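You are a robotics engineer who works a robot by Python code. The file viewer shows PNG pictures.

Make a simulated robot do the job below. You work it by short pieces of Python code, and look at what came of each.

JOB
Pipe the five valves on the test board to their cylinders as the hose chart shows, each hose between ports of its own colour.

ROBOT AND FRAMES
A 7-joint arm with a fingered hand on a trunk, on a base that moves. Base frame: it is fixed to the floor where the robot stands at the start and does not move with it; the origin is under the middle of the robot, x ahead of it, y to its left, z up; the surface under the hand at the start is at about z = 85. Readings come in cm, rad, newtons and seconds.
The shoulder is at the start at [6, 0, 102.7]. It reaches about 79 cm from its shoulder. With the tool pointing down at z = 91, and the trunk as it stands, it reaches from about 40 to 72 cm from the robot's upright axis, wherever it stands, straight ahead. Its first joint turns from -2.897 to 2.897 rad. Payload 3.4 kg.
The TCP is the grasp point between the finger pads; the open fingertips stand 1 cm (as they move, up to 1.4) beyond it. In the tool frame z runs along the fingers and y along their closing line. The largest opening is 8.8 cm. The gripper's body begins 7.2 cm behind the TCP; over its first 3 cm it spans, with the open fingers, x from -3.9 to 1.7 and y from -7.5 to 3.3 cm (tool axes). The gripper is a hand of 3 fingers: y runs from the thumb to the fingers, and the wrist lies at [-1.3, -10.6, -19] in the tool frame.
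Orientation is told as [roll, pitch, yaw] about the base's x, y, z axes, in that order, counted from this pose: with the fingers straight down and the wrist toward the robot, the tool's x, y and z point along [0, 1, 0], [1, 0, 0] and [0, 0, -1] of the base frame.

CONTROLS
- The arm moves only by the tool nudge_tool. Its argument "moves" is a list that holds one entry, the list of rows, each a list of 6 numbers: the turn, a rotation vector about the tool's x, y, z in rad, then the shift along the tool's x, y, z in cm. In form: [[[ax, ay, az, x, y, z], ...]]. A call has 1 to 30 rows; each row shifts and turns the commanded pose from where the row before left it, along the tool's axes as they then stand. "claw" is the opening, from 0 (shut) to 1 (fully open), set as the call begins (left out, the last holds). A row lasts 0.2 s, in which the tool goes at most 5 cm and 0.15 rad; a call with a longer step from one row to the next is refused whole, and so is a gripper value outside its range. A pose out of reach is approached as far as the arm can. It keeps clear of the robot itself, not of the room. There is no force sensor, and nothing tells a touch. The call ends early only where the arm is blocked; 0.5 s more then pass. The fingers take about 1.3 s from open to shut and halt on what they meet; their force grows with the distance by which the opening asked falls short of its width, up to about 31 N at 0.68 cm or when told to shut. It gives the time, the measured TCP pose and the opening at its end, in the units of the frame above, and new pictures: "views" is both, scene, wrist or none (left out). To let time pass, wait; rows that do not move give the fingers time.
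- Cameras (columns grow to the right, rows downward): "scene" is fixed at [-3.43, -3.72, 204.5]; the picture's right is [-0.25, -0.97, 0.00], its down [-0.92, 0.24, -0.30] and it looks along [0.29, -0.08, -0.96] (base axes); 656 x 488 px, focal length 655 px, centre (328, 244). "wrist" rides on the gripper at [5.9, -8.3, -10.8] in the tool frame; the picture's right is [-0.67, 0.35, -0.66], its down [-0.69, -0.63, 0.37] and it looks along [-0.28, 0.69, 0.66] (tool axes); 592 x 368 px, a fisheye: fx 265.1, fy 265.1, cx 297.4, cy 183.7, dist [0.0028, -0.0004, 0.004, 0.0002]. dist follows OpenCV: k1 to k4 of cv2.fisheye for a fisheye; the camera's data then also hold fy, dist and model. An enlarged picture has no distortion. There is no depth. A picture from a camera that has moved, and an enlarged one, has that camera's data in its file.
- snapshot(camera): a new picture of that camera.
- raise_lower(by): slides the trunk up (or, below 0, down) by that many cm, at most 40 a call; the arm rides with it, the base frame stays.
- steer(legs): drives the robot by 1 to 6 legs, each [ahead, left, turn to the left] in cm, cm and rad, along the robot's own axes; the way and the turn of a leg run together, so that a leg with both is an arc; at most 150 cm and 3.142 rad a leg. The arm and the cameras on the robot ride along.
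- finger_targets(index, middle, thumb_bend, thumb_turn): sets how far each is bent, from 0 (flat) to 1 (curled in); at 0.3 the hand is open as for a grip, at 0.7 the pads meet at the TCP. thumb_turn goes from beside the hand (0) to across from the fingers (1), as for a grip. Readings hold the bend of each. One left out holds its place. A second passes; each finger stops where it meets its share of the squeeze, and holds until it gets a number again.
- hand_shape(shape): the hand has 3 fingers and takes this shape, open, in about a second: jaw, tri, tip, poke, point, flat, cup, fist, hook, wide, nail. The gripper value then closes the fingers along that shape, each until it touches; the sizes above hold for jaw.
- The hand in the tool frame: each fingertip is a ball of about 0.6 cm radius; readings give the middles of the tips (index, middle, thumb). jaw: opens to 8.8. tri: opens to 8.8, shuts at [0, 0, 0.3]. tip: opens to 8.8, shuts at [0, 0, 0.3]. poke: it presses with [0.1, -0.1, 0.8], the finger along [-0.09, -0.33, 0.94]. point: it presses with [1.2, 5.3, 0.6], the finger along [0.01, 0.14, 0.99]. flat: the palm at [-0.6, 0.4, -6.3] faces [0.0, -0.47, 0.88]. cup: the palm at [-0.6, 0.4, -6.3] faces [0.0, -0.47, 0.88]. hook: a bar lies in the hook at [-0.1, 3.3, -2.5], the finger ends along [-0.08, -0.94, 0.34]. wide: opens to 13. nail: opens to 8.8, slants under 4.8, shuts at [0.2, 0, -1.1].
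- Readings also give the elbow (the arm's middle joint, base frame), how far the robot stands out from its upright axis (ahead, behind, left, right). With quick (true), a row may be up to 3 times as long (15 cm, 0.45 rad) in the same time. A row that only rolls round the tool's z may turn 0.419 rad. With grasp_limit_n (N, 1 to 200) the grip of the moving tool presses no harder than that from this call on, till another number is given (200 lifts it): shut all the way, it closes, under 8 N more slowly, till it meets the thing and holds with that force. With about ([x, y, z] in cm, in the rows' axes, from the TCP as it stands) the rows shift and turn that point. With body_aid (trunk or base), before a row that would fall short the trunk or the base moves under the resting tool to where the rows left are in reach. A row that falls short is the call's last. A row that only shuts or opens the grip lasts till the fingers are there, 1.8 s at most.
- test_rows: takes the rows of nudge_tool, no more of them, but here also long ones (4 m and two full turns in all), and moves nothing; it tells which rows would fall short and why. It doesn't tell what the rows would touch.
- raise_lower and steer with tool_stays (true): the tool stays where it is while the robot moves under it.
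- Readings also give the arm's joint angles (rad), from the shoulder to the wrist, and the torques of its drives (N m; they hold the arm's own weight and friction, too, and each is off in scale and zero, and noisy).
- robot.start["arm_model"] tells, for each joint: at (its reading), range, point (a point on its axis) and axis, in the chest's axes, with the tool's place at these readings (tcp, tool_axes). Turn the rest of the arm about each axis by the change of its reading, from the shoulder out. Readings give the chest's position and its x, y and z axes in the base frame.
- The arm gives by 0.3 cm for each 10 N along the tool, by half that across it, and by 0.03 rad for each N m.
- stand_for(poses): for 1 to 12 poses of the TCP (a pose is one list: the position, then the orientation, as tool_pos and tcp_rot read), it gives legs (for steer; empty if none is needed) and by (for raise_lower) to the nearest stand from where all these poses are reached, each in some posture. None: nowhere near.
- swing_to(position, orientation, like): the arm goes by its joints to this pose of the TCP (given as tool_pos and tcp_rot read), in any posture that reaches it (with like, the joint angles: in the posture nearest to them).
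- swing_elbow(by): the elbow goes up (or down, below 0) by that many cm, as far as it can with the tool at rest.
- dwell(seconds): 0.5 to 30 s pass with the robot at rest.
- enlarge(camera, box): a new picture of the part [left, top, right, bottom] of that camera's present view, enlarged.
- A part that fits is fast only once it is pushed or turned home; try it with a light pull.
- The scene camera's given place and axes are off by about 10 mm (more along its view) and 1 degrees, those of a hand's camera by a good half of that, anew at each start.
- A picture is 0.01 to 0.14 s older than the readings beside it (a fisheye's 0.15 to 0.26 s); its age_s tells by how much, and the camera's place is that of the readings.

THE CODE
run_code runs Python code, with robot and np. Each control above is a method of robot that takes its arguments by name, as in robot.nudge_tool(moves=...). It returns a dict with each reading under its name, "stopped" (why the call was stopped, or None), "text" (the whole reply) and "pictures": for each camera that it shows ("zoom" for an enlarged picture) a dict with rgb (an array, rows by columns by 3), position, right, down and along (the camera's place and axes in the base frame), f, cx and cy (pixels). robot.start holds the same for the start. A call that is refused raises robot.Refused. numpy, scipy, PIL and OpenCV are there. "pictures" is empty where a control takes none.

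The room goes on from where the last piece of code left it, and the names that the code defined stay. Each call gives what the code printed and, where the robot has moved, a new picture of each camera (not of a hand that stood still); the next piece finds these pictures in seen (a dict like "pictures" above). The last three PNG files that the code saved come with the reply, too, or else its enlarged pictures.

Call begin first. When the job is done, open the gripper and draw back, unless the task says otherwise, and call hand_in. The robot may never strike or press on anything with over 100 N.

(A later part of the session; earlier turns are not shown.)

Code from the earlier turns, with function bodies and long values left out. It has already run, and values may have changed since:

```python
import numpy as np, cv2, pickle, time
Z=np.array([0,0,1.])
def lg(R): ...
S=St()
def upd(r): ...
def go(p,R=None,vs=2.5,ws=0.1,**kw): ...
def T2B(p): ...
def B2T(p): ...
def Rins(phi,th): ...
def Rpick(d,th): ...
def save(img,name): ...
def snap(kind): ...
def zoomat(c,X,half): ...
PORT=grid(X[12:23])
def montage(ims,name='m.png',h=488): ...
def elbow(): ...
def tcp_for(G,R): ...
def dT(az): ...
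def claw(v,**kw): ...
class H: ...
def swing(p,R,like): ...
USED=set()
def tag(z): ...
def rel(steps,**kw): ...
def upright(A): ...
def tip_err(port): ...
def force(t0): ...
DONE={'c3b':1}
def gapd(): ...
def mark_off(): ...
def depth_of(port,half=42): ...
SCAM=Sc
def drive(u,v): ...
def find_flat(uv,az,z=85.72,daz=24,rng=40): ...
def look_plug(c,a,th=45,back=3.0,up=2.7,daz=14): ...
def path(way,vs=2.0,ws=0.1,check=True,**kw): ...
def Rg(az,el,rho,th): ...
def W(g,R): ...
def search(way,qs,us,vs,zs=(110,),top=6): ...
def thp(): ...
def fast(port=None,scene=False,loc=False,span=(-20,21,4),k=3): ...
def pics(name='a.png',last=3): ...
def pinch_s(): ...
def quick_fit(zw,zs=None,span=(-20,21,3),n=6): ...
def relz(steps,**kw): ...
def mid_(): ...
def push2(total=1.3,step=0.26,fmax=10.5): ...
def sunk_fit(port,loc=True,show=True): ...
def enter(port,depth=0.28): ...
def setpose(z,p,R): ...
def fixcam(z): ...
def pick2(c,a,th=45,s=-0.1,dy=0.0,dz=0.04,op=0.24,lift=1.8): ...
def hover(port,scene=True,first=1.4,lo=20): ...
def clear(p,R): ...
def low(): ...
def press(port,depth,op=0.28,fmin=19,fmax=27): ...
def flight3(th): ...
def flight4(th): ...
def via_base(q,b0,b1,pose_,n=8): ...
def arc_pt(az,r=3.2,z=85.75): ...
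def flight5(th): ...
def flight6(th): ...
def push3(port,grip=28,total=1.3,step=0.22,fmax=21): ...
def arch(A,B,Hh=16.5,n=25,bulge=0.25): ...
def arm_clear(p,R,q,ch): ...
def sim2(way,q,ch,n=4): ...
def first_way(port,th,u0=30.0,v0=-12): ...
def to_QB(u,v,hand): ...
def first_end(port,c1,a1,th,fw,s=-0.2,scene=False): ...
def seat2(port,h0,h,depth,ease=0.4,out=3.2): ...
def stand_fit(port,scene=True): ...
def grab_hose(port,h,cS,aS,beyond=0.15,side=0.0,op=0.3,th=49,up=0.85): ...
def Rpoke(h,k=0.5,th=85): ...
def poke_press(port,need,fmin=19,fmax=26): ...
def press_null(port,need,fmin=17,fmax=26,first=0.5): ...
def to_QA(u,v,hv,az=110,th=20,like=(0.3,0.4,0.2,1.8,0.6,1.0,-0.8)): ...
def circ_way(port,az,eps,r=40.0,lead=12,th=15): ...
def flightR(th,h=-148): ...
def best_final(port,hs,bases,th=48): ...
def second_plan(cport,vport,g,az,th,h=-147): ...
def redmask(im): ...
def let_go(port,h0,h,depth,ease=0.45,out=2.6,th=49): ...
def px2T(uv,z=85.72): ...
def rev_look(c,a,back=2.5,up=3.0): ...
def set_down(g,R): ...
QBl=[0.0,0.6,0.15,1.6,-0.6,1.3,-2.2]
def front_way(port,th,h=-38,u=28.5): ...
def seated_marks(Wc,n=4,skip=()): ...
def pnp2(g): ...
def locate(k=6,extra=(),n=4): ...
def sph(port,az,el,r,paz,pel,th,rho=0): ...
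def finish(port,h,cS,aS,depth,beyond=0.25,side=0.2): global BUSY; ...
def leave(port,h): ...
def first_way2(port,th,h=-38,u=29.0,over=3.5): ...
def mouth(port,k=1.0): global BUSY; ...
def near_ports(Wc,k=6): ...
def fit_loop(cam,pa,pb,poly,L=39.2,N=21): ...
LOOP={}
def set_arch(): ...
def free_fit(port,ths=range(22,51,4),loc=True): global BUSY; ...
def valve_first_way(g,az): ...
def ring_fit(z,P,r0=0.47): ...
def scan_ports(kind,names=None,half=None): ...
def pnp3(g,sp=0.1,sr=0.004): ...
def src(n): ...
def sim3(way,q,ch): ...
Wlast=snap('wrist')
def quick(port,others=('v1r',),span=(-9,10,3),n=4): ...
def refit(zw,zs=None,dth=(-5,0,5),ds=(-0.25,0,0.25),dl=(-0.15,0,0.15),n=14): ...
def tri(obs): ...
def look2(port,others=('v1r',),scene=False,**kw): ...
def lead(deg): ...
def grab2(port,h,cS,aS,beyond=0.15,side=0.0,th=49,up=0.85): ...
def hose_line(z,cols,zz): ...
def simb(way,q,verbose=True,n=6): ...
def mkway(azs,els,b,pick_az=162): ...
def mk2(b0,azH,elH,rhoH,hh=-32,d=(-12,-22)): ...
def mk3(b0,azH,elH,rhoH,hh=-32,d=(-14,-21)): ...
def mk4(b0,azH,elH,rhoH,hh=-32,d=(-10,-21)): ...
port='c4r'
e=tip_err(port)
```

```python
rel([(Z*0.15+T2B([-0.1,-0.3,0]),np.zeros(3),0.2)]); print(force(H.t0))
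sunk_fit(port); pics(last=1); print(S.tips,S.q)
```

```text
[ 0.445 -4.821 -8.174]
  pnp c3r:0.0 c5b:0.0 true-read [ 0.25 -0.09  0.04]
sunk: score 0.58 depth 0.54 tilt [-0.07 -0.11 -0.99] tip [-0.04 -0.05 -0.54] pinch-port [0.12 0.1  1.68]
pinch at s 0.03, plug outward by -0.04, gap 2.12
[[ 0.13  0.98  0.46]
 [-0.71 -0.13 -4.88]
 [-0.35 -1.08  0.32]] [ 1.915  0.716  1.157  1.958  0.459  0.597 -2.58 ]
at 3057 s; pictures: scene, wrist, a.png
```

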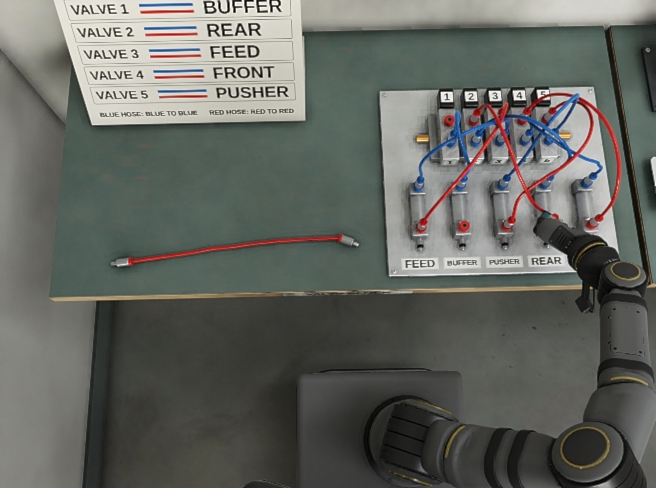

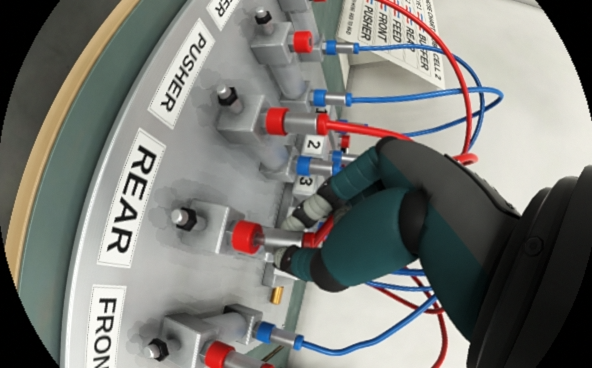

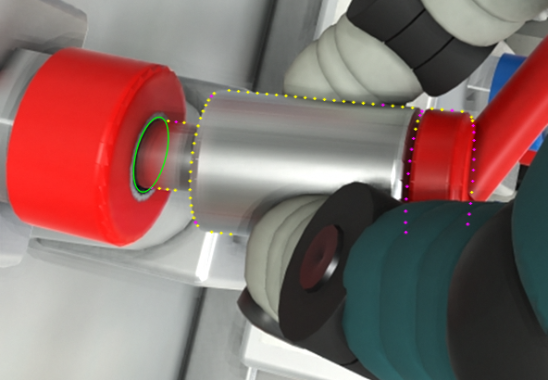

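```python
rel([(T2B([-0.15,-0.2,0]),np.zeros(3),0.15)]); print(force(H.t0)); sunk_fit(port)
for k in range(3):
    dep=-tip_err(port)[2]
    if H.v<0.45 or gapd()<1.85 or dep>1.1: break
    lat=H.A*[1,1,0]*1.5; lat*=min(1,0.2/(np.linalg.norm(lat)+1e-9))
    rel([(-Z*0.22+lat,np.zeros(3),0.15)]); F=force(H.t0); print(F); sunk_fit(port)
    if -F[2]>14: break
pics(last=2); print(S.tips,S.q)
```

```text
[-1.945 -5.041 -6.723]
  pnp c3r:0.0 c5b:0.1 true-read [ 0.18 -0.02  0.1 ]
sunk: score 0.60 depth 0.60 tilt [-0.04 -0.06 -1.  ] tip [-0.03 -0.01 -0.6 ] pinch-port [0.03 0.06 1.73]
pinch at s -0.07, plug outward by -0.01, gap 2.04
[-2.568 -4.977 -8.579]
  pnp c3r:0.0 c5b:0.0 true-read [ 0.15 -0.07 -0.  ]
sunk: score 0.60 depth 0.70 tilt [-0.03 -0.02 -1.  ] tip [-0.02 -0.02 -0.7 ] pinch-port [ 0.03 -0.1   1.63]
pinch at s -0.08, plug outward by -0.05, gap 2.12
[-5.382 -4.413 -8.577]
  pnp c3r:0.0 c5b:0.1 true-read [ 0.17 -0.04  0.05]
sunk: score 0.61 depth 0.82 tilt [-0.    0.01 -1.  ] tip [-0.01  0.   -0.82] pinch-port [-0.05 -0.16  1.43]
pinch at s 0.00, plug outward by -0.04, gap 2.12
[ -4.016  -4.477 -11.965]
  pnp c3r:0.0 c5b:0.0 true-read [ 0.27 -0.06  0.18]
sunk: score 0.61 depth 0.83 tilt [ 0.01 -0.   -1.  ] tip [-0.01  0.01 -0.83] pinch-port [-0.06 -0.13  1.36]
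pinch at s 0.06, plug outward by -0.05, gap 2.12
[[ 0.09  1.05  0.53]
 [-0.71 -0.13 -4.88]
 [-0.3  -0.99  0.13]] [ 1.915  0.733  1.147  1.953  0.452  0.595 -2.59 ]
at 3060 s; pictures: scene, wrist, a.png
```

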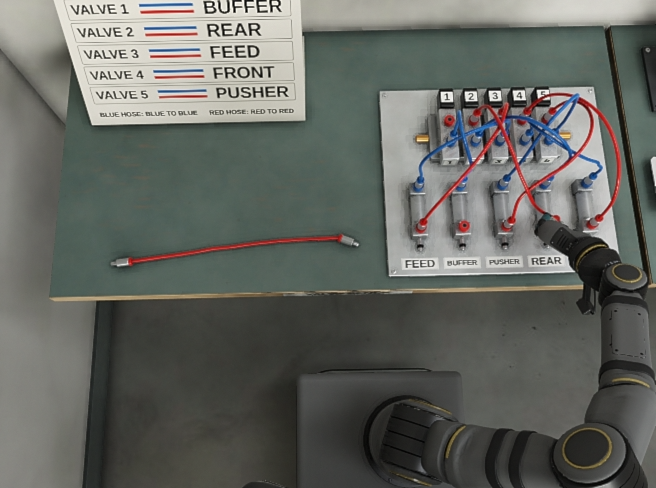

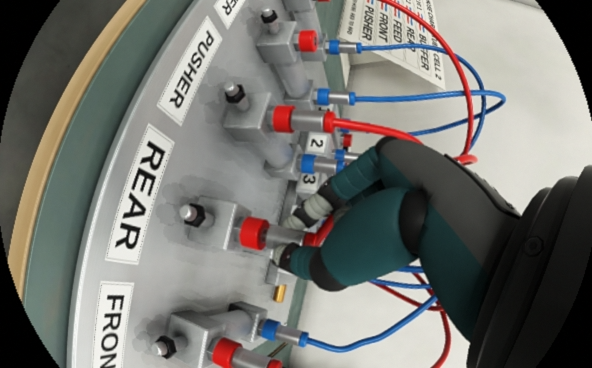

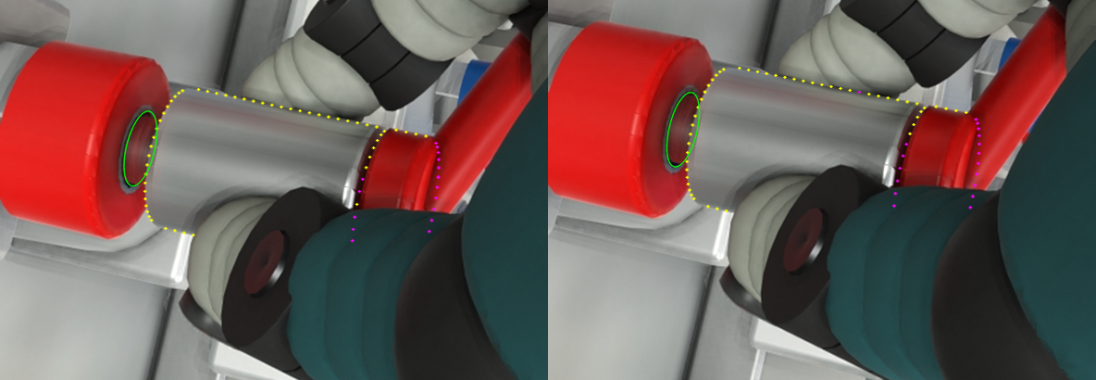

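```python
for k in range(4):
    dep=-tip_err(port)[2]; mid=mid_(); s=(mid-H.c)@H.a
    if H.v<0.45 or gapd()<1.85 or dep>1.16 or s>0.45: break
    lat=H.A*[1,1,0]*1.5; lat*=min(1,0.15/(np.linalg.norm(lat)+1e-9))
    rel([(-Z*0.2+lat,np.zeros(3),0.15)]); F=force(H.t0); print(F); sunk_fit(port)
    if -F[2]>18: break
pics(last=2); print(S.tips,S.q)
```

```text
[-3.339 -4.217 -9.316]
  pnp c3r:0.0 c5b:0.1 true-read [ 0.18 -0.01  0.02]
sunk: score 0.62 depth 1.08 tilt [ 0.04  0.01 -1.  ] tip [ 0.03  0.05 -1.08] pinch-port [-0.03 -0.1   1.02]
pinch at s 0.15, plug outward by -0.09, gap 2.05
[ -1.528  -4.158 -12.562]
  pnp c3r:0.0 c5b:0.1 true-read [0.22 0.01 0.15]
sunk: score 0.58 depth 1.12 tilt [ 0.04  0.02 -1.  ] tip [ 0.03  0.04 -1.12] pinch-port [ 0.   -0.12  0.88]
pinch at s 0.25, plug outward by -0.11, gap 2.05
[ -0.341  -4.131 -15.156]
  pnp c3r:0.1 c5b:0.1 true-read [ 0.22 -0.    0.14]
sunk: score 0.59 depth 1.09 tilt [ 0.12  0.03 -0.99] tip [ 0.12  0.06 -1.09] pinch-port [-0.01 -0.11  0.83]
pinch at s 0.33, plug outward by -0.16, gap 2.05
[  2.451  -2.569 -17.562]
  pnp c3r:0.0 c5b:0.0 true-read [ 0.08 -0.06  0.12]
sunk: score 0.55 depth 1.10 tilt [ 0.12  0.02 -0.99] tip [ 0.11  0.03 -1.1 ] pinch-port [-0.02 -0.17  0.8 ]
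pinch at s 0.35, plug outward by -0.16, gap 2.15
[[ 0.09  1.05  0.53]
 [-0.71 -0.15 -4.92]
 [-0.39 -1.01  0.16]] [ 1.904  0.749  1.138  1.955  0.445  0.579 -2.597]
at 3063 s; pictures: scene, wrist, a.png
```

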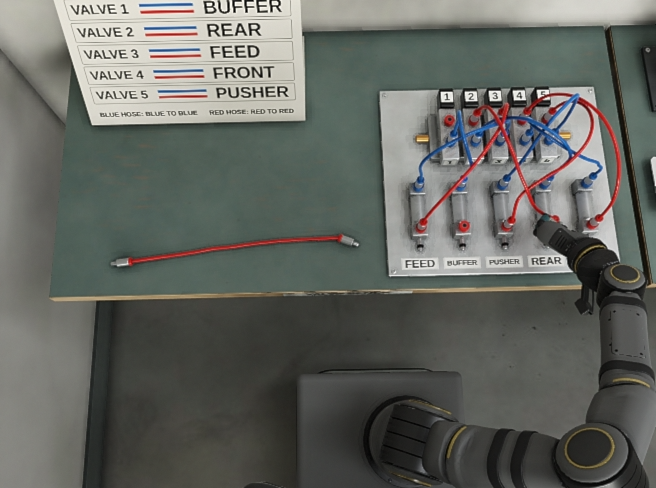

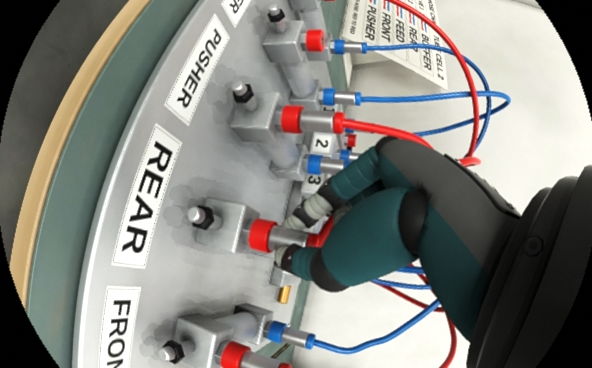

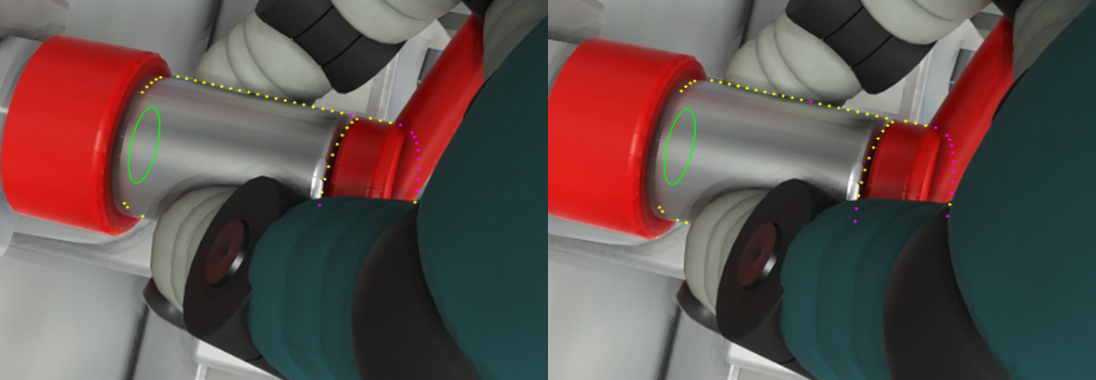

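```python
rel([(Z*0.55+T2B([0.05,0.25,0]),np.zeros(3),0.25)]); print(force(H.t0)); claw(0.3,grasp_limit_n=200)
go(S.p-dT(-38)*2.6+Z*1.0,S.R,vs=0.6)
locate(k=5); d,v=depth_of(port); print('depth',d,v)
montage([H.seat,zoomat(SCAM,T2B([40,-40,98]),90)['rgb']],'a.png',520)
```

```text
[ 2.82   0.48  -7.108]
  pnp fallback: few marks ['c5b']
depth 1.041011197355786 0.14741413183639016
at 3066 s; pictures: scene, wrist, a.png
```

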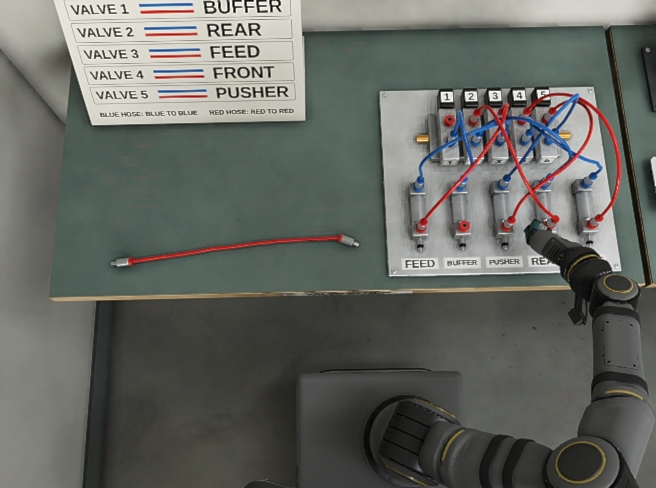

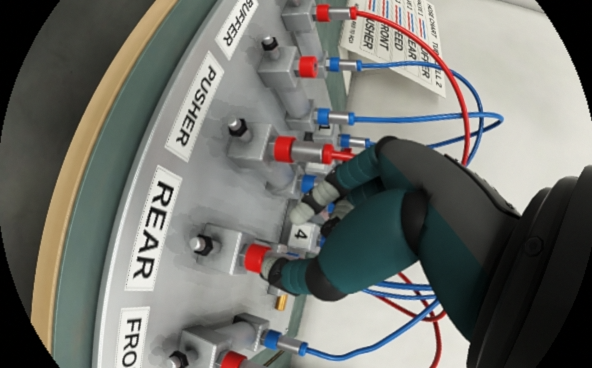

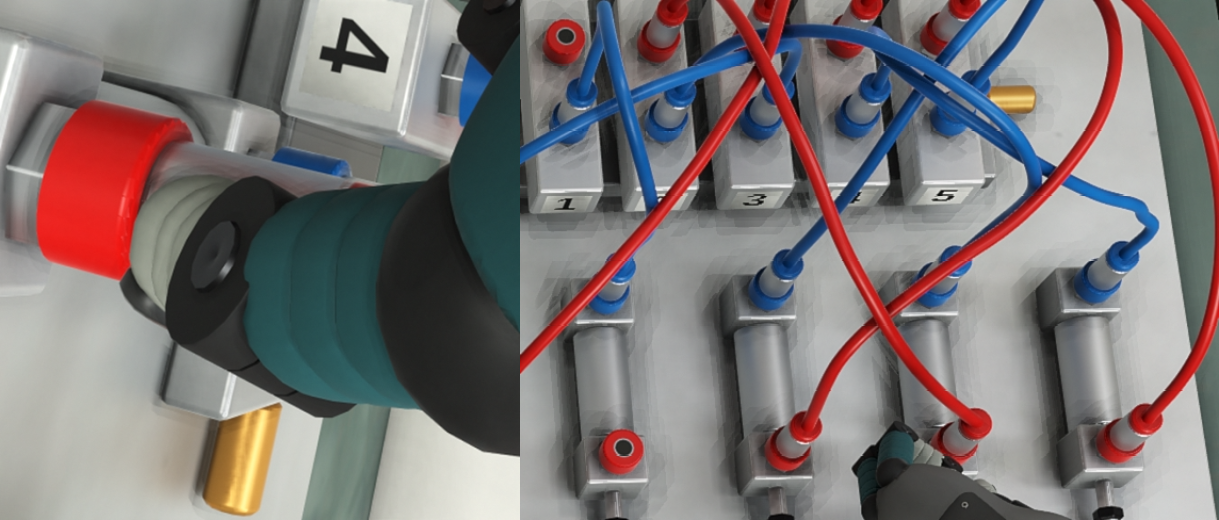

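```python
go(S.p+Z*3.2+T2B([-0.6,-1.5,0]),S.R,vs=0.8)
locate(k=6); d,v=depth_of(port); print('depth',d,v)
im=H.seat.copy()
d2,v2=depth_of('c3r'); print('c3r',d2,v2)
montage([im,H.seat],'a.png',520)
```

```text
pnp c2r:0.0 c5r:0.1 true-read [ 0.06 -0.08 -0.12]
depth 1.2497218652026874 0.6285836632590031
c3r 1.1790555417292836 0.5391661319178814
at 3067 s; pictures: scene, wrist, a.png
```

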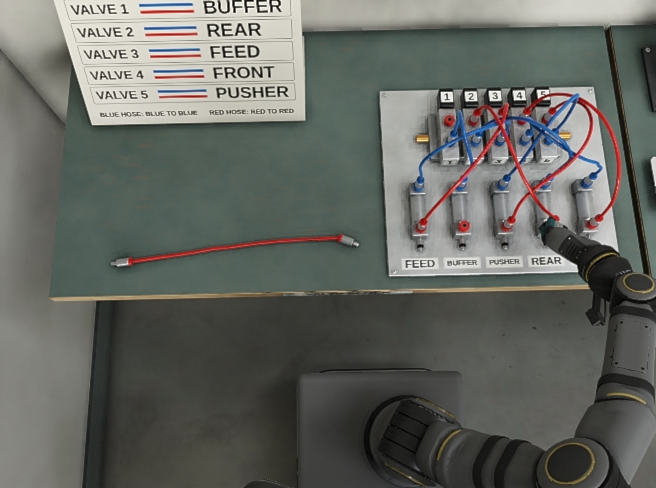

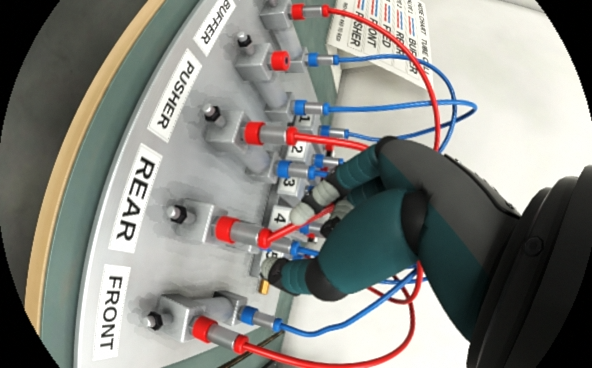

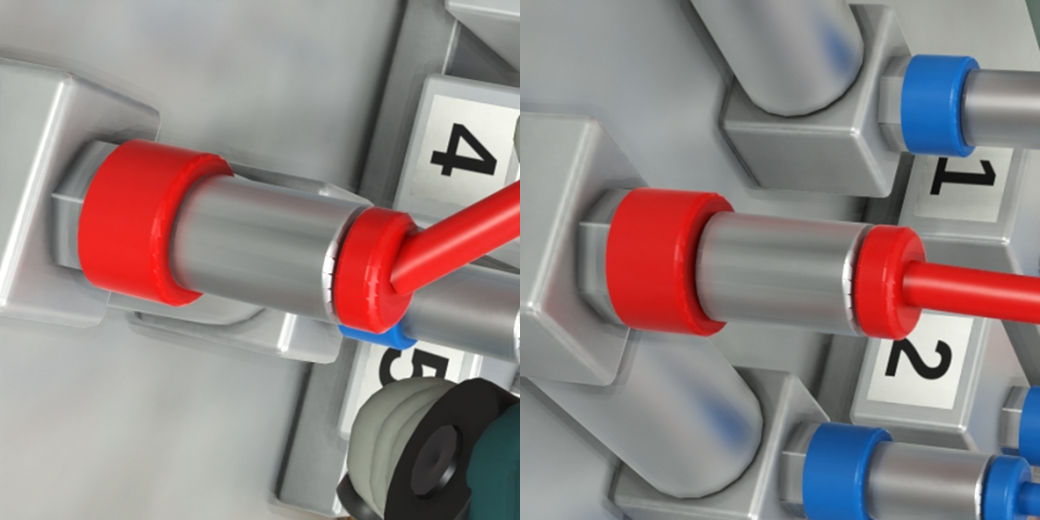

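```python
USED.add('c4r'); BUSY=set(); DONE['c4r']=d
path([W((28,-44,100),Rins(-32,50)),W((25,-43,108),Rg(138,-70,0,50))],vs=1.5)
H.good=(np.zeros(3),np.eye(3)); H.col='r'
c,a,_,v=find_flat(px2T((350,240)),-110); im1=H.find
cL,aL,_,vL=find_flat(px2T((122,263)),97); im2=H.find
drive(-24,-12)
zs=zoomat(SCAM,T2B([44,-36,100]),125); save(cv2.resize(zs['rgb'],None,fx=2,fy=2,interpolation=cv2.INTER_CUBIC),'b.png'); montage([im1,im2],'a.png',400)
```

```text
plug [32.923 -9.054 85.72 ] az -112.4 score 0.75
plug [29.739 32.627 85.72 ] az 96.6 score 0.64
at 3071 s; pictures: scene, wrist, b.png, a.png
```

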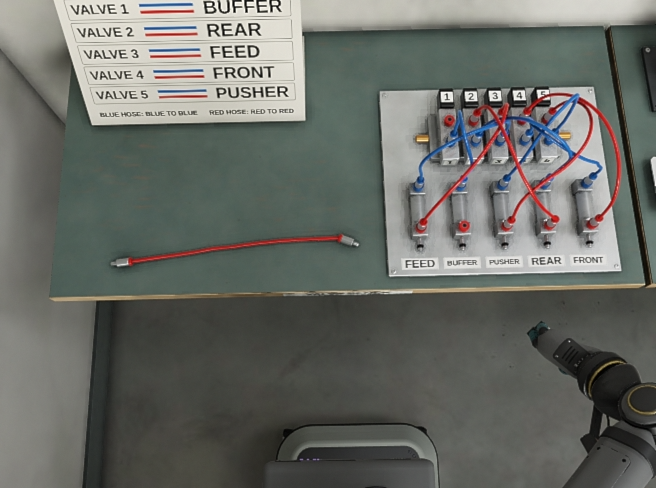

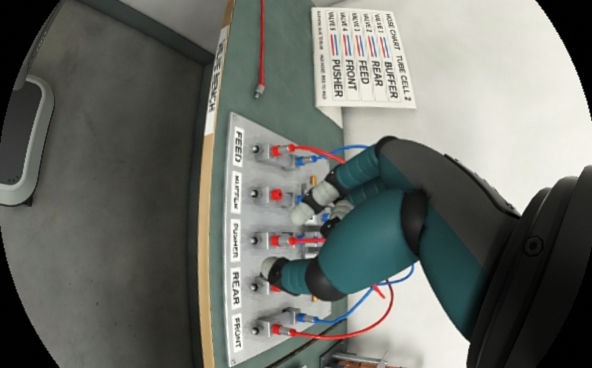

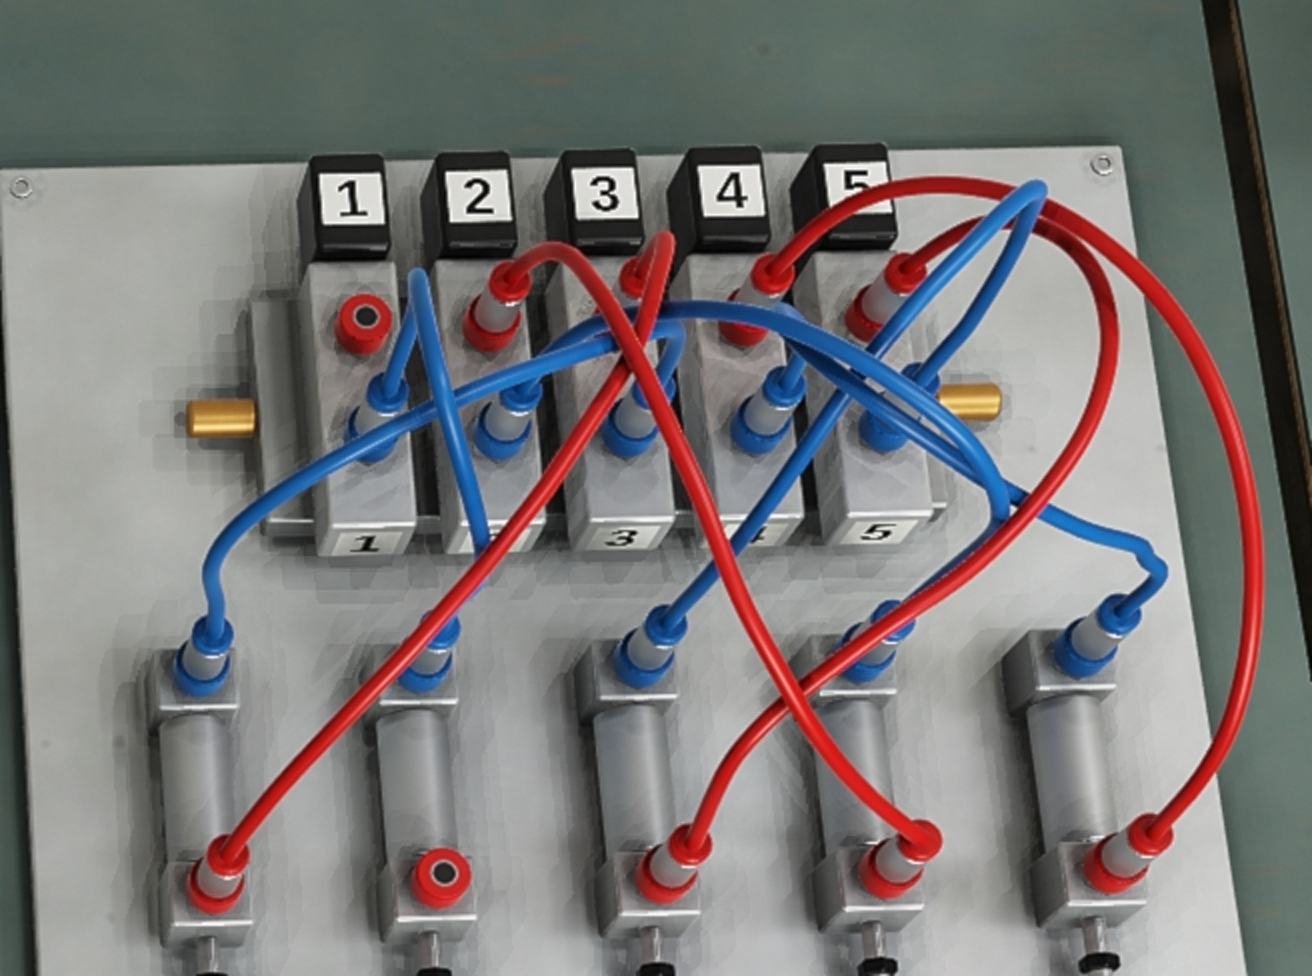

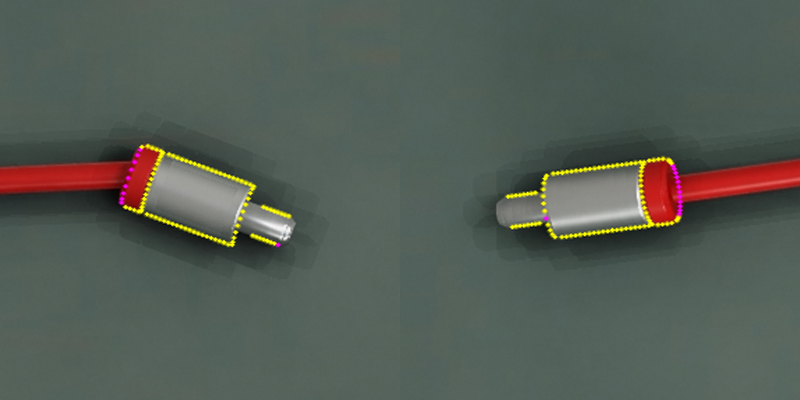

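```python
PL2={('v1b','c2b'):[(390,385),(405,320),(418,272),(432,350),(460,450),(483,540),(470,595),(443,628)],
('v3b','c1b'):[(660,395),(678,350),(660,327),(610,338),(520,375),(400,425),(290,480),(225,540),(212,590),(213,630)],
('v2b','c4b'):[(522,392),(545,355),(600,322),(680,307),(780,320),(880,370),(970,445),(1000,510),(960,570),(895,615)],
('v3r','c1r'):[(640,280),(660,238),(668,250),(650,330),(610,390),(520,520),(400,660),(300,770),(232,850)],
('v2r','c4r'):[(512,275),(545,250),(585,270),(640,360),(700,510),(750,630),(820,735),(920,835)],
('v5r','c3r'):[(908,265),(980,222),(1050,225),(1105,310),(1090,420),(1020,520),(920,605),(800,695),(730,765),(693,840)]}
for k,pl in PL2.items():
    LOOP[k]=fit_loop(zs,k[0],k[1],np.array(pl)/2); print(k,np.round(np.array([B2T(y) for y in LOOP[k][[2,4,6,8,10,12,14,16,18]]]),0).tolist())
set_arch()
th=47; Rp=Rpick(a,th)
carry=[W((31.8,-12,91),Rg(-106,-3,-20,th)),W((30.5,-20,95),Rg(-100,-6,-45,th)),W((30.5,-29,97),Rg(-98,-12,-72,th)),W((31,-33,98),Rg(-96,-42,-100,th)),W((32.3,-31.5,97),Rg(-97,-68,-120,th)),W((33.9,-30.1,95),Rins(-42,th))]
way=[(tcp_for(c+Z*10-3*a,Rp),Rp),(tcp_for(c+Z*2.7-3*a,Rp),Rp),(tcp_for(c,Rp),Rp)]+carry+[W((33.9,-30.1,92),Rins(-42,th))]
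for b in ((-17,-4,110),(-17,-4,103),(-14,0,103),(-20,-2,103),(-14,-6,103)):
    r=simb([(w,b) for w in way],QBl,verbose=False,n=4); print(b,np.round(r[:3],2),np.round(r[3],2))
r=simb([(w,(-17,-3,103)) for w in way],QBl)
```

```text
('v1b', 'c2b') [[50.0, -28.0, 99.0], [50.0, -28.0, 103.0], [49.0, -27.0, 106.0], [47.0, -27.0, 109.0], [43.0, -27.0, 110.0], [40.0, -28.0, 108.0], [39.0, -29.0, 105.0], [40.0, -29.0, 101.0], [41.0, -30.0, 97.0]]
('v3b', 'c1b') [[49.0, -38.0, 99.0], [48.0, -36.0, 102.0], [47.0, -35.0, 106.0], [45.0, -32.0, 108.0], [44.0, -29.0, 109.0], [42.0, -25.0, 108.0], [42.0, -23.0, 105.0], [42.0, -22.0, 101.0], [42.0, -22.0, 97.0]]
('v2b', 'c4b') [[50.0, -33.0, 99.0], [49.0, -34.0, 102.0], [47.0, -34.0, 106.0], [46.0, -37.0, 109.0], [44.0, -40.0, 110.0], [42.0, -43.0, 108.0], [41.0, -45.0, 105.0], [41.0, -46.0, 101.0], [42.0, -46.0, 97.0]]
('v3r', 'c1r') [[54.0, -37.0, 99.0], [52.0, -37.0, 102.0], [49.0, -35.0, 104.0], [46.0, -34.0, 106.0], [43.0, -32.0, 106.0], [40.0, -29.0, 105.0], [37.0, -27.0, 103.0], [36.0, -25.0, 100.0], [34.0, -23.0, 97.0]]
('v2r', 'c4r') [[53.0, -33.0, 99.0], [51.0, -33.0, 102.0], [49.0, -33.0, 105.0], [45.0, -34.0, 106.0], [41.0, -35.0, 106.0], [38.0, -37.0, 105.0], [35.0, -39.0, 103.0], [34.0, -41.0, 100.0], [34.0, -44.0, 97.0]]
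('v5r', 'c3r') [[54.0, -48.0, 99.0], [52.0, -48.0, 102.0], [49.0, -49.0, 105.0], [46.0, -48.0, 106.0], [42.0, -47.0, 107.0], [39.0, -44.0, 105.0], [38.0, -42.0, 103.0], [36.0, -39.0, 101.0], [35.0, -38.0, 97.0]]
(-17, -4, 110) [4.38 0.02 9.  ] [ 1.63  1.01  1.1   1.91 -0.16  0.09 -2.  ]
(-17, -4, 103) [113.9   0.    9. ] [ 2.86  2.06 -1.01  0.03 -0.71  2.01 -3.  ]
(-14, 0, 103) [10.31  0.    9.  ] [ 1.78  0.82  1.17  1.88  0.21  0.33 -2.27]
(-20, -2, 103) [4.66 0.   9.  ] [ 1.48  0.78  0.99  1.74  0.38  0.29 -2.3 ]
(-14, -6, 103) [10.87  0.    9.  ] [ 1.81  0.71  1.25  2.07  0.43  0.19 -2.38]
[34.1 -6.3 95.7] (-17, -3, 103) q [-0.18  1.23 -0.22  0.42 -0.17  1.95 -2.55] err 6.00 step 1.18 fore 9.0 hand 9.0 chart 8.6 L 34.5
[34.1 -6.3 88.4] (-17, -3, 103) q [-0.17  1.36 -0.23  0.42 -0.11  1.95 -2.5 ] err 5.73 step 0.03 fore 9.0 hand 9.0 chart 7.0 L 35.1
[32.9 -9.1 85.7] (-17, -3, 103) q [-0.12  1.42 -0.23  0.42 -0.14  1.97 -2.53] err 4.09 step 0.01 fore 9.0 hand 9.0 chart 7.6 L 34.2
[ 31.8 -12.   91. ] (-17, -3, 103) q [-0.19  0.91 -0.23  1.09 -0.26  1.73 -2.43] err 3.90 step 0.34 fore 9.0 hand 9.0 chart 9.0 L 31.9
[ 30.5 -20.   95. ] (-17, -3, 103) q [-0.1   0.45 -0.23  1.66 -0.46  1.17 -2.32] err 0.00 step 0.12 fore 9.0 hand 3.6 chart 9.0 L 27.7
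[ 30.5 -29.   97. ] (-17, -3, 103) q [ 0.13  0.24 -0.25  1.91 -0.51  0.61 -2.25] err 0.00 step 0.10 fore 9.0 hand 2.6 chart 9.0 L 24.4
[ 31. -33.  98.] (-17, -3, 103) q [ 0.89  0.21  0.24  1.93  0.56  0.41 -3.  ] err 0.01 step 0.21 fore 9.0 hand 5.2 chart 9.0 L 23.6
[ 32.3 -31.5  97. ] (-17, -3, 103) q [ 1.42  0.33  0.8   1.96  0.9   0.31 -2.89] err 0.01 step 0.11 fore 9.0 hand 3.4 chart 9.0 L 22.3
[ 33.9 -30.1  95. ] (-17, -3, 103) q [ 1.59  0.59  1.02  1.86  0.64  0.36 -2.47] err 0.01 step 0.08 fore 9.0 hand 2.2 chart 9.0 L 20.7
[ 33.9 -30.1  92. ] (-17, -3, 103) q [ 1.64  0.76  1.11  1.88  0.33  0.25 -2.29] err 0.00 step 0.05 fore 9.0 hand 2.3 chart 9.0 L 20.7
at 3071 s; pictures: none, as the robot has not moved
```

```python
wp=[(tcp_for(c+Z*8-3*a,Rp),Rp),(tcp_for(c+Z*2.7-3*a,Rp),Rp),(tcp_for(c,Rp),Rp),carry[0]]
out=search(wp,[QBl,[0.3,0.8,0.1,1.3,-0.5,1.6,-2.4]],range(-14,1,3),range(-2,23,4),zs=(110,),top=8)
wi=carry[1:]+[W((33.9,-30.1,92),Rins(-42,th))]
for b in ((-11,10,110),(-11,6,110),(-15,6,110),(-18,2,110),(-15,6,103)):
    r=simb([(w,b) for w in wi],[0.1,0.45,-0.1,1.66,-0.46,1.17,-2.32],verbose=False,n=4); print(b,np.round(r[:3],2),np.round(r[3],2))
```

```text
margin 0.34 base (-2,22,110) posture 0 elbow z 118 [ 0.36  0.93 -0.03  1.33 -0.61  1.69 -2.66] [ 0.62  0.72  0.1   1.68 -0.81  1.2  -2.5 ]
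margin 0.34 base (-2,18,110) posture 0 elbow z 119 [ 0.31  0.88 -0.    1.42 -0.57  1.69 -2.58] [ 0.53  0.66  0.1   1.78 -0.77  1.2  -2.43]
margin 0.33 base (-2,14,110) posture 0 elbow z 120 [ 0.25  0.84  0.03  1.48 -0.52  1.71 -2.5 ] [ 0.45  0.62  0.1   1.86 -0.72  1.21 -2.35]
margin 0.32 base (-2,22,110) posture 1 elbow z 118 [ 0.41  0.93  0.03  1.33 -0.65  1.7  -2.64] [ 0.65  0.72  0.14  1.68 -0.83  1.21 -2.49]
margin 0.32 base (-2,18,110) posture 1 elbow z 119 [ 0.35  0.88  0.06  1.42 -0.6   1.71 -2.56] [ 0.56  0.67  0.14  1.78 -0.79  1.21 -2.41]
margin 0.31 base (-2,10,110) posture 0 elbow z 121 [ 0.19  0.82  0.07  1.53 -0.47  1.72 -2.42] [ 0.36  0.59  0.11  1.92 -0.67  1.22 -2.28]
margin 0.31 base (-2,14,110) posture 1 elbow z 120 [ 0.29  0.85  0.09  1.48 -0.55  1.72 -2.47] [ 0.48  0.62  0.14  1.86 -0.74  1.22 -2.34]
margin 0.30 base (-2,10,110) posture 1 elbow z 121 [ 0.23  0.83  0.13  1.53 -0.5   1.73 -2.39] [ 0.39  0.59  0.15  1.92 -0.69  1.23 -2.27]
(-11, 10, 110) [0.01 0.2  9.  ] [ 1.82  1.27  1.19  1.54 -0.32  0.52 -2.15]
(-11, 6, 110) [0.01 0.19 9.  ] [ 1.87  1.19  1.19  1.73 -0.3   0.39 -2.12]
(-15, 6, 110) [0.  0.3 9. ] [ 1.71  1.2   1.14  1.61 -0.27  0.39 -2.09]
(-18, 2, 110) [0.  0.4 9. ] [ 1.61  1.13  1.1   1.67 -0.23  0.27 -2.03]
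(-15, 6, 103) [0.01 0.04 9.  ] [ 1.68  0.92  1.07  1.6   0.14  0.48 -2.26]
at 3071 s; pictures: none, as the robot has not moved
```

```python
r=simb([(w,(-8.5,8,110)) for w in way],[0.2,0.9,0.07,1.3,-0.45,1.8,-2.4])
upd(robot.raise_lower(by=float(110-S.cp[2])))
drive(-40,8); b=B2T(S.cp)
swing(T2B([b[0]+42,-4,103]),Rg(-100,0,-10,42),[0.2,0.7,0.07,1.5,-0.5,1.6,-2.3]); drive(-8.5,8); print(B2T(S.p),B2T(S.cp),S.q)
```

```text
[34.1 -6.3 95.7] (-8.5, 8, 110) q [ 0.13  1.01  0.08  1.11 -0.46  1.95 -2.47] err 0.00 step 0.19 fore 9.0 hand 9.0 chart 8.6 L 34.5
[34.1 -6.3 88.4] (-8.5, 8, 110) q [ 0.13  1.18  0.08  1.04 -0.46  1.85 -2.43] err 0.00 step 0.03 fore 9.0 hand 9.0 chart 7.0 L 35.1
[32.9 -9.1 85.7] (-8.5, 8, 110) q [ 0.19  1.22  0.08  1.06 -0.5   1.78 -2.44] err 0.00 step 0.01 fore 9.0 hand 9.0 chart 7.6 L 34.2
[ 31.8 -12.   91. ] (-8.5, 8, 110) q [ 0.28  0.76  0.13  1.62 -0.62  1.37 -2.3 ] err 0.00 step 0.11 fore 9.0 hand 9.0 chart 9.0 L 31.9
[ 30.5 -20.   95. ] (-8.5, 8, 110) q [ 0.52  0.4   0.13  1.98 -0.79  0.85 -2.25] err 0.00 step 0.09 fore 9.0 hand 3.6 chart 9.0 L 27.7
[ 30.5 -29.   97. ] (-8.5, 8, 110) q [ 0.9   0.33  0.18  2.04 -0.76  0.3  -2.32] err 0.00 step 0.09 fore 9.0 hand 2.6 chart 9.0 L 24.4
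[ 31. -33.  98.] (-8.5, 8, 110) q [ 1.92  0.77  1.12  1.86 -0.43  0.38 -2.64] err 0.00 step 0.22 fore 9.0 hand 5.2 chart 9.0 L 23.6
[ 32.3 -31.5  97. ] (-8.5, 8, 110) q [ 2.02  1.01  1.26  1.86 -0.48  0.35 -2.2 ] err 0.00 step 0.09 fore 9.0 hand 3.4 chart 9.0 L 22.3
[ 33.9 -30.1  95. ] (-8.5, 8, 110) q [ 1.98  1.22  1.3   1.71 -0.43  0.53 -2.02] err 0.00 step 0.04 fore 9.0 hand 2.2 chart 9.0 L 20.7
[ 33.9 -30.1  92. ] (-8.5, 8, 110) q [ 1.97  1.31  1.28  1.7  -0.52  0.5  -2.02] err 0.00 step 0.01 fore 9.0 hand 2.3 chart 9.0 L 20.7
swing q [ 0.122  0.602  0.178  1.477 -0.536  1.777 -2.52 ] elbow [-16.573   6.131 129.61 ]
[ 33.425  -3.801 103.15 ] [ -8.549   8.212 110.19 ] [ 0.124  0.602  0.178  1.475 -0.534  1.777 -2.52 ]
at 3082 s; pictures: scene, wrist
```

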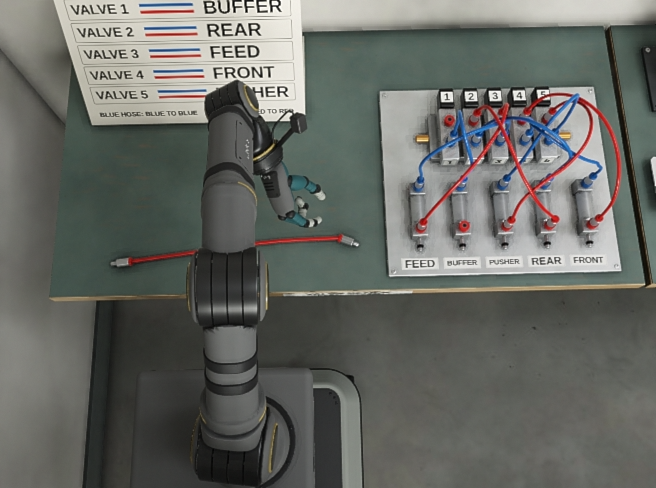

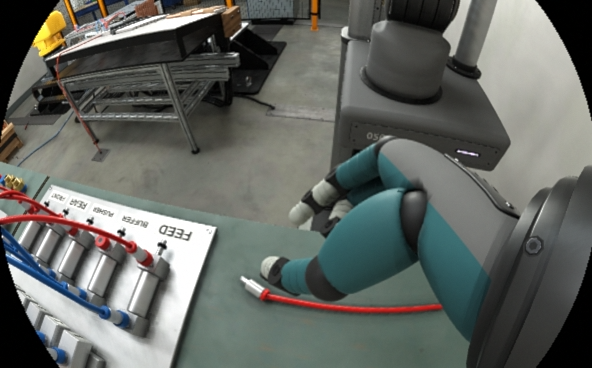

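```python
claw(0.15,grasp_limit_n=200)
path([W((31.8,-12,96),Rg(-106,-3,-20,th))],vs=2.0)
for w_ in carry[1:]:
    path([w_],vs=1.6,ws=0.11); print(S.q,S.r['time_s'])
H.good=(np.zeros(3),np.eye(3)); locate(k=6,extra=['c2r']); print(B2T(H.p-S.p),lg(H.R@S.R.T))
Wc=snap('wrist'); GOODc=(H.p-(S.p+Wc['p'])/2,H.R@S.R.T); print(B2T(GOODc[0]),elbow())
```

```text
[ 0.403  0.401 -0.002  1.979 -0.731  0.817 -2.299] 3086.6
[ 0.696  0.337 -0.035  2.042 -0.625  0.271 -2.424] 3089.0
[ 1.838  0.7    1.005  1.852 -0.178  0.354 -2.836] 3090.8
[ 1.957  0.901  1.152  1.855 -0.08   0.321 -2.524] 3092.5
[ 1.885  1.038  1.119  1.7    0.042  0.492 -2.37 ] 3094.0
  pnp c2r:0.2 c1r:0.3 c3r:0.9 c3b:0.5 true-read [ 0.14 -0.05  0.1 ]
[ 0.144 -0.047  0.098] [ 0.004 -0.007 -0.   ]
[-0.002 -0.063  0.033] [ -6.998 -14.691 121.96 ]
at 3094 s; pictures: scene, wrist, 5329_zoom.png, 5330_zoom.png, 5331_zoom.png
```

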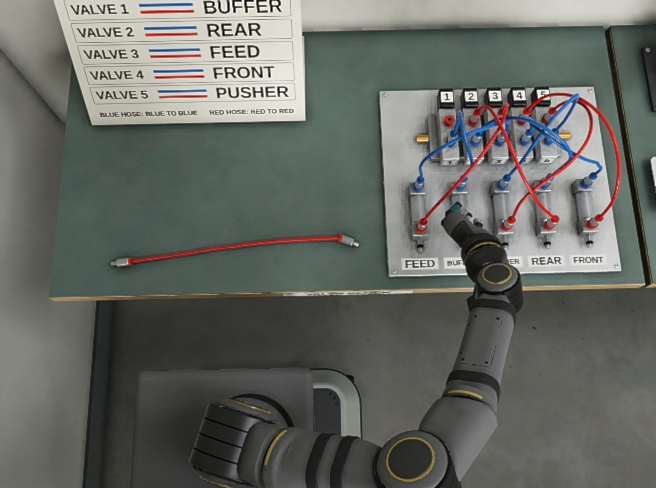

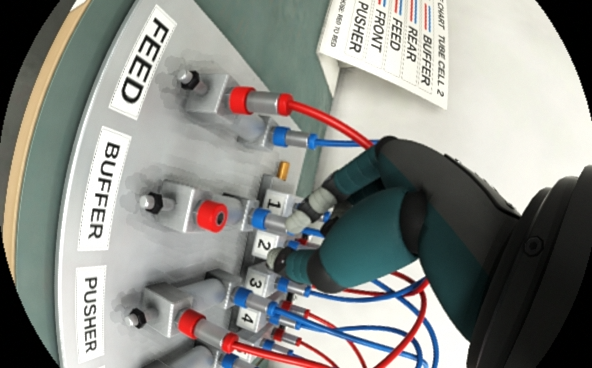

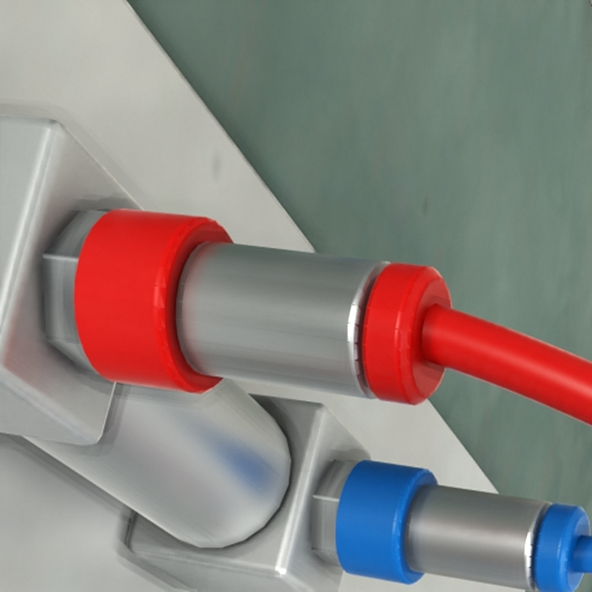

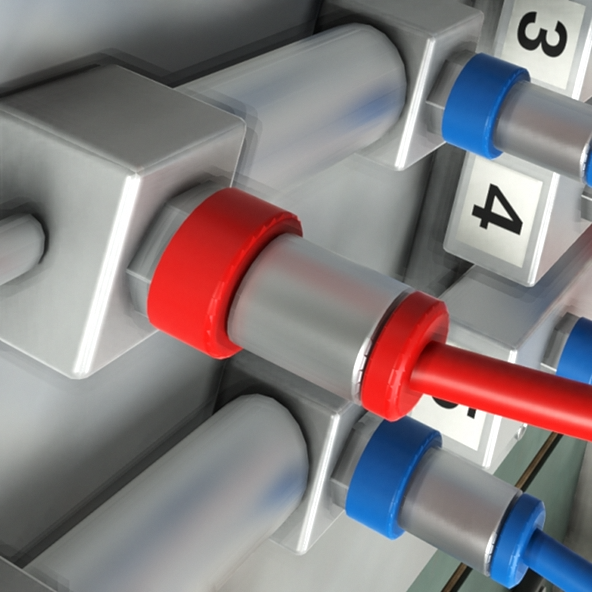

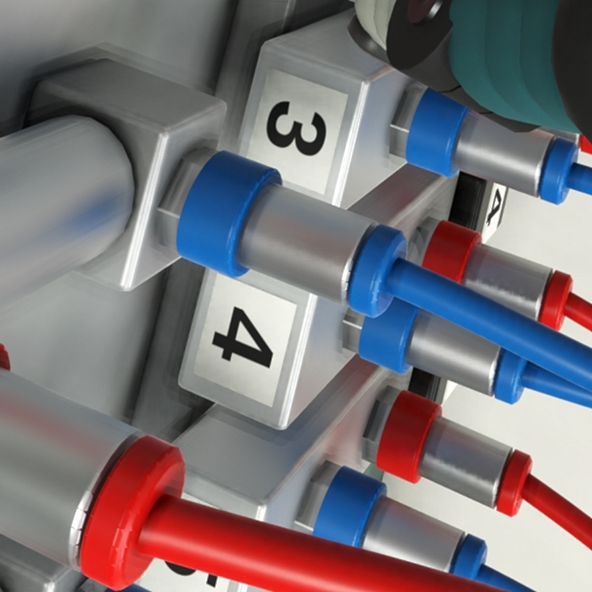

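```python
def look3(port,scene=False,span=None,**kw):
    H.col=port[-1]; locate(k=4,extra=[port]); mark_off(); H.dR=H.R@S.R.T
    z=zoomat(snap('wrist'),S.p+S.R@(H.c+1.1*H.a),46); H.t=S.r['time_s']
    zc=tag(zoomat(SCAM,S.p+S.R@H.c,55)) if scene else None
    zw=tag(fixcam(z)); H.zw,H.zs=zw,zc; H.port=port
    if span: quick_fit(zw,None,span,n=2); H.log.pop()
    H.C,H.A=H.p+H.R@H.c,H.R@H.a; refit(zw,zc,**kw); H.log.append((H.t,round(float(thp()),1)))
H.good=(np.zeros(3),np.eye(3))
path(carry[4:0:-1]+[W((31.8,-12,96),Rg(-106,-3,-20,th))],vs=1.8,ws=0.12); print(S.q,elbow())
upd(robot.swing_elbow(by=5)); print(S.q,elbow())
claw(0.24,grasp_limit_n=200)
c,a,v=look_plug(c,a,th=th); save(H.look,'a.png'); print(S.q)
```

```text
[ 0.564  0.705  0.511  1.618 -0.792  1.562 -2.246] [ 14.379  -0.625 127.97 ]
[ 0.454  0.674  0.365  1.618 -0.717  1.515 -2.292] [ 14.912   0.867 128.55 ]
wrist fit [32.993 -8.931 85.716] az -112.8 score 0.74 shift [ 0.071  0.123 -0.004]
[ 0.255  1.216  0.328  1.035 -0.646  1.908 -2.33 ]
at 3104 s; pictures: scene, wrist, a.png
```

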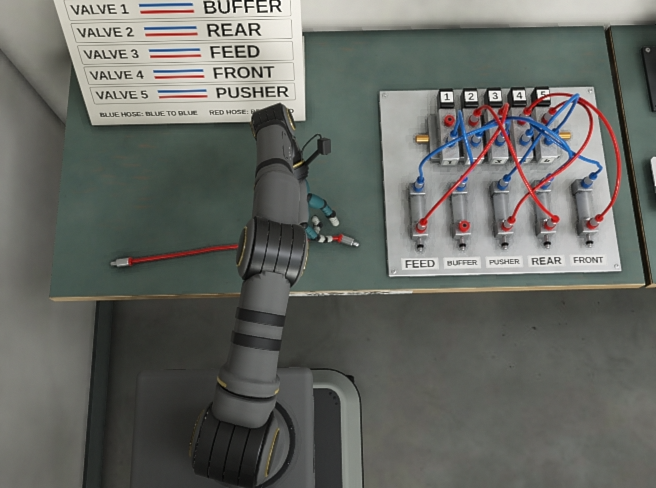

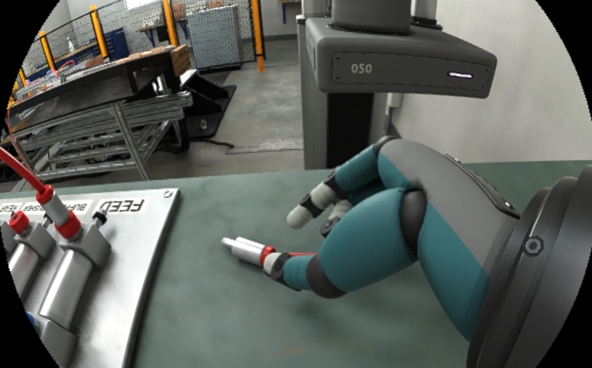

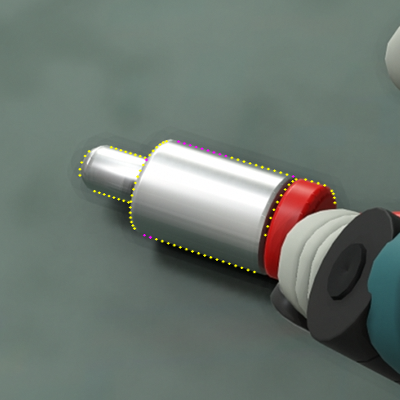

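```python
ok=pick2(c,a,th=th,s=-0.15,dz=-0.08)
if ok:
    H.col='r'; fast(span=(-12,13,3)); pinch_s(); pics(last=1)
```

```text
go err [-0.06 -0.2  -0.49] 0.007244917728974849
pick err [-0.01  0.15  0.16] tip gaps 2.44 2.37 2.26 mid [ 0.125 -0.115  0.38 ]
t3109 score 0.68/0.00 th 48.2 ay -0.00 c [ 0.281 -0.009  0.501] dtip -0.00 axis [-0.376 -0.926 -0.02 ]
pinch at s -0.26, plug outward by -0.06, gap 2.26
at 3109 s; pictures: scene, wrist, a.png
```

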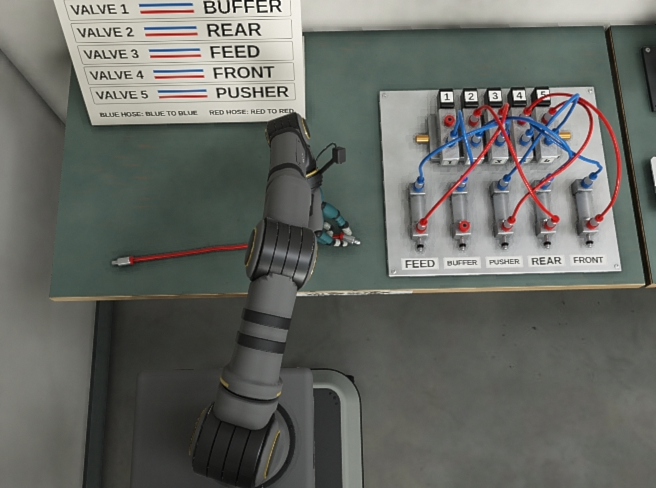

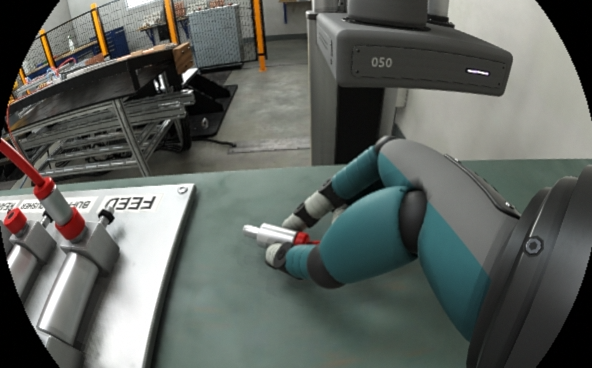

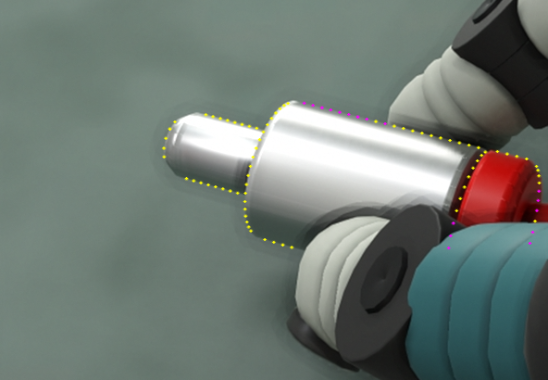

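```python
path(carry[:3],vs=1.6,ws=0.11,check=False); print(gapd(),mid_(),S.q)
```

```text
2.2638241981214 [ 0.06  -0.06   0.345] [ 0.934  0.339  0.213  2.039 -0.789  0.311 -2.307]
at 3113 s; pictures: scene, wrist
```

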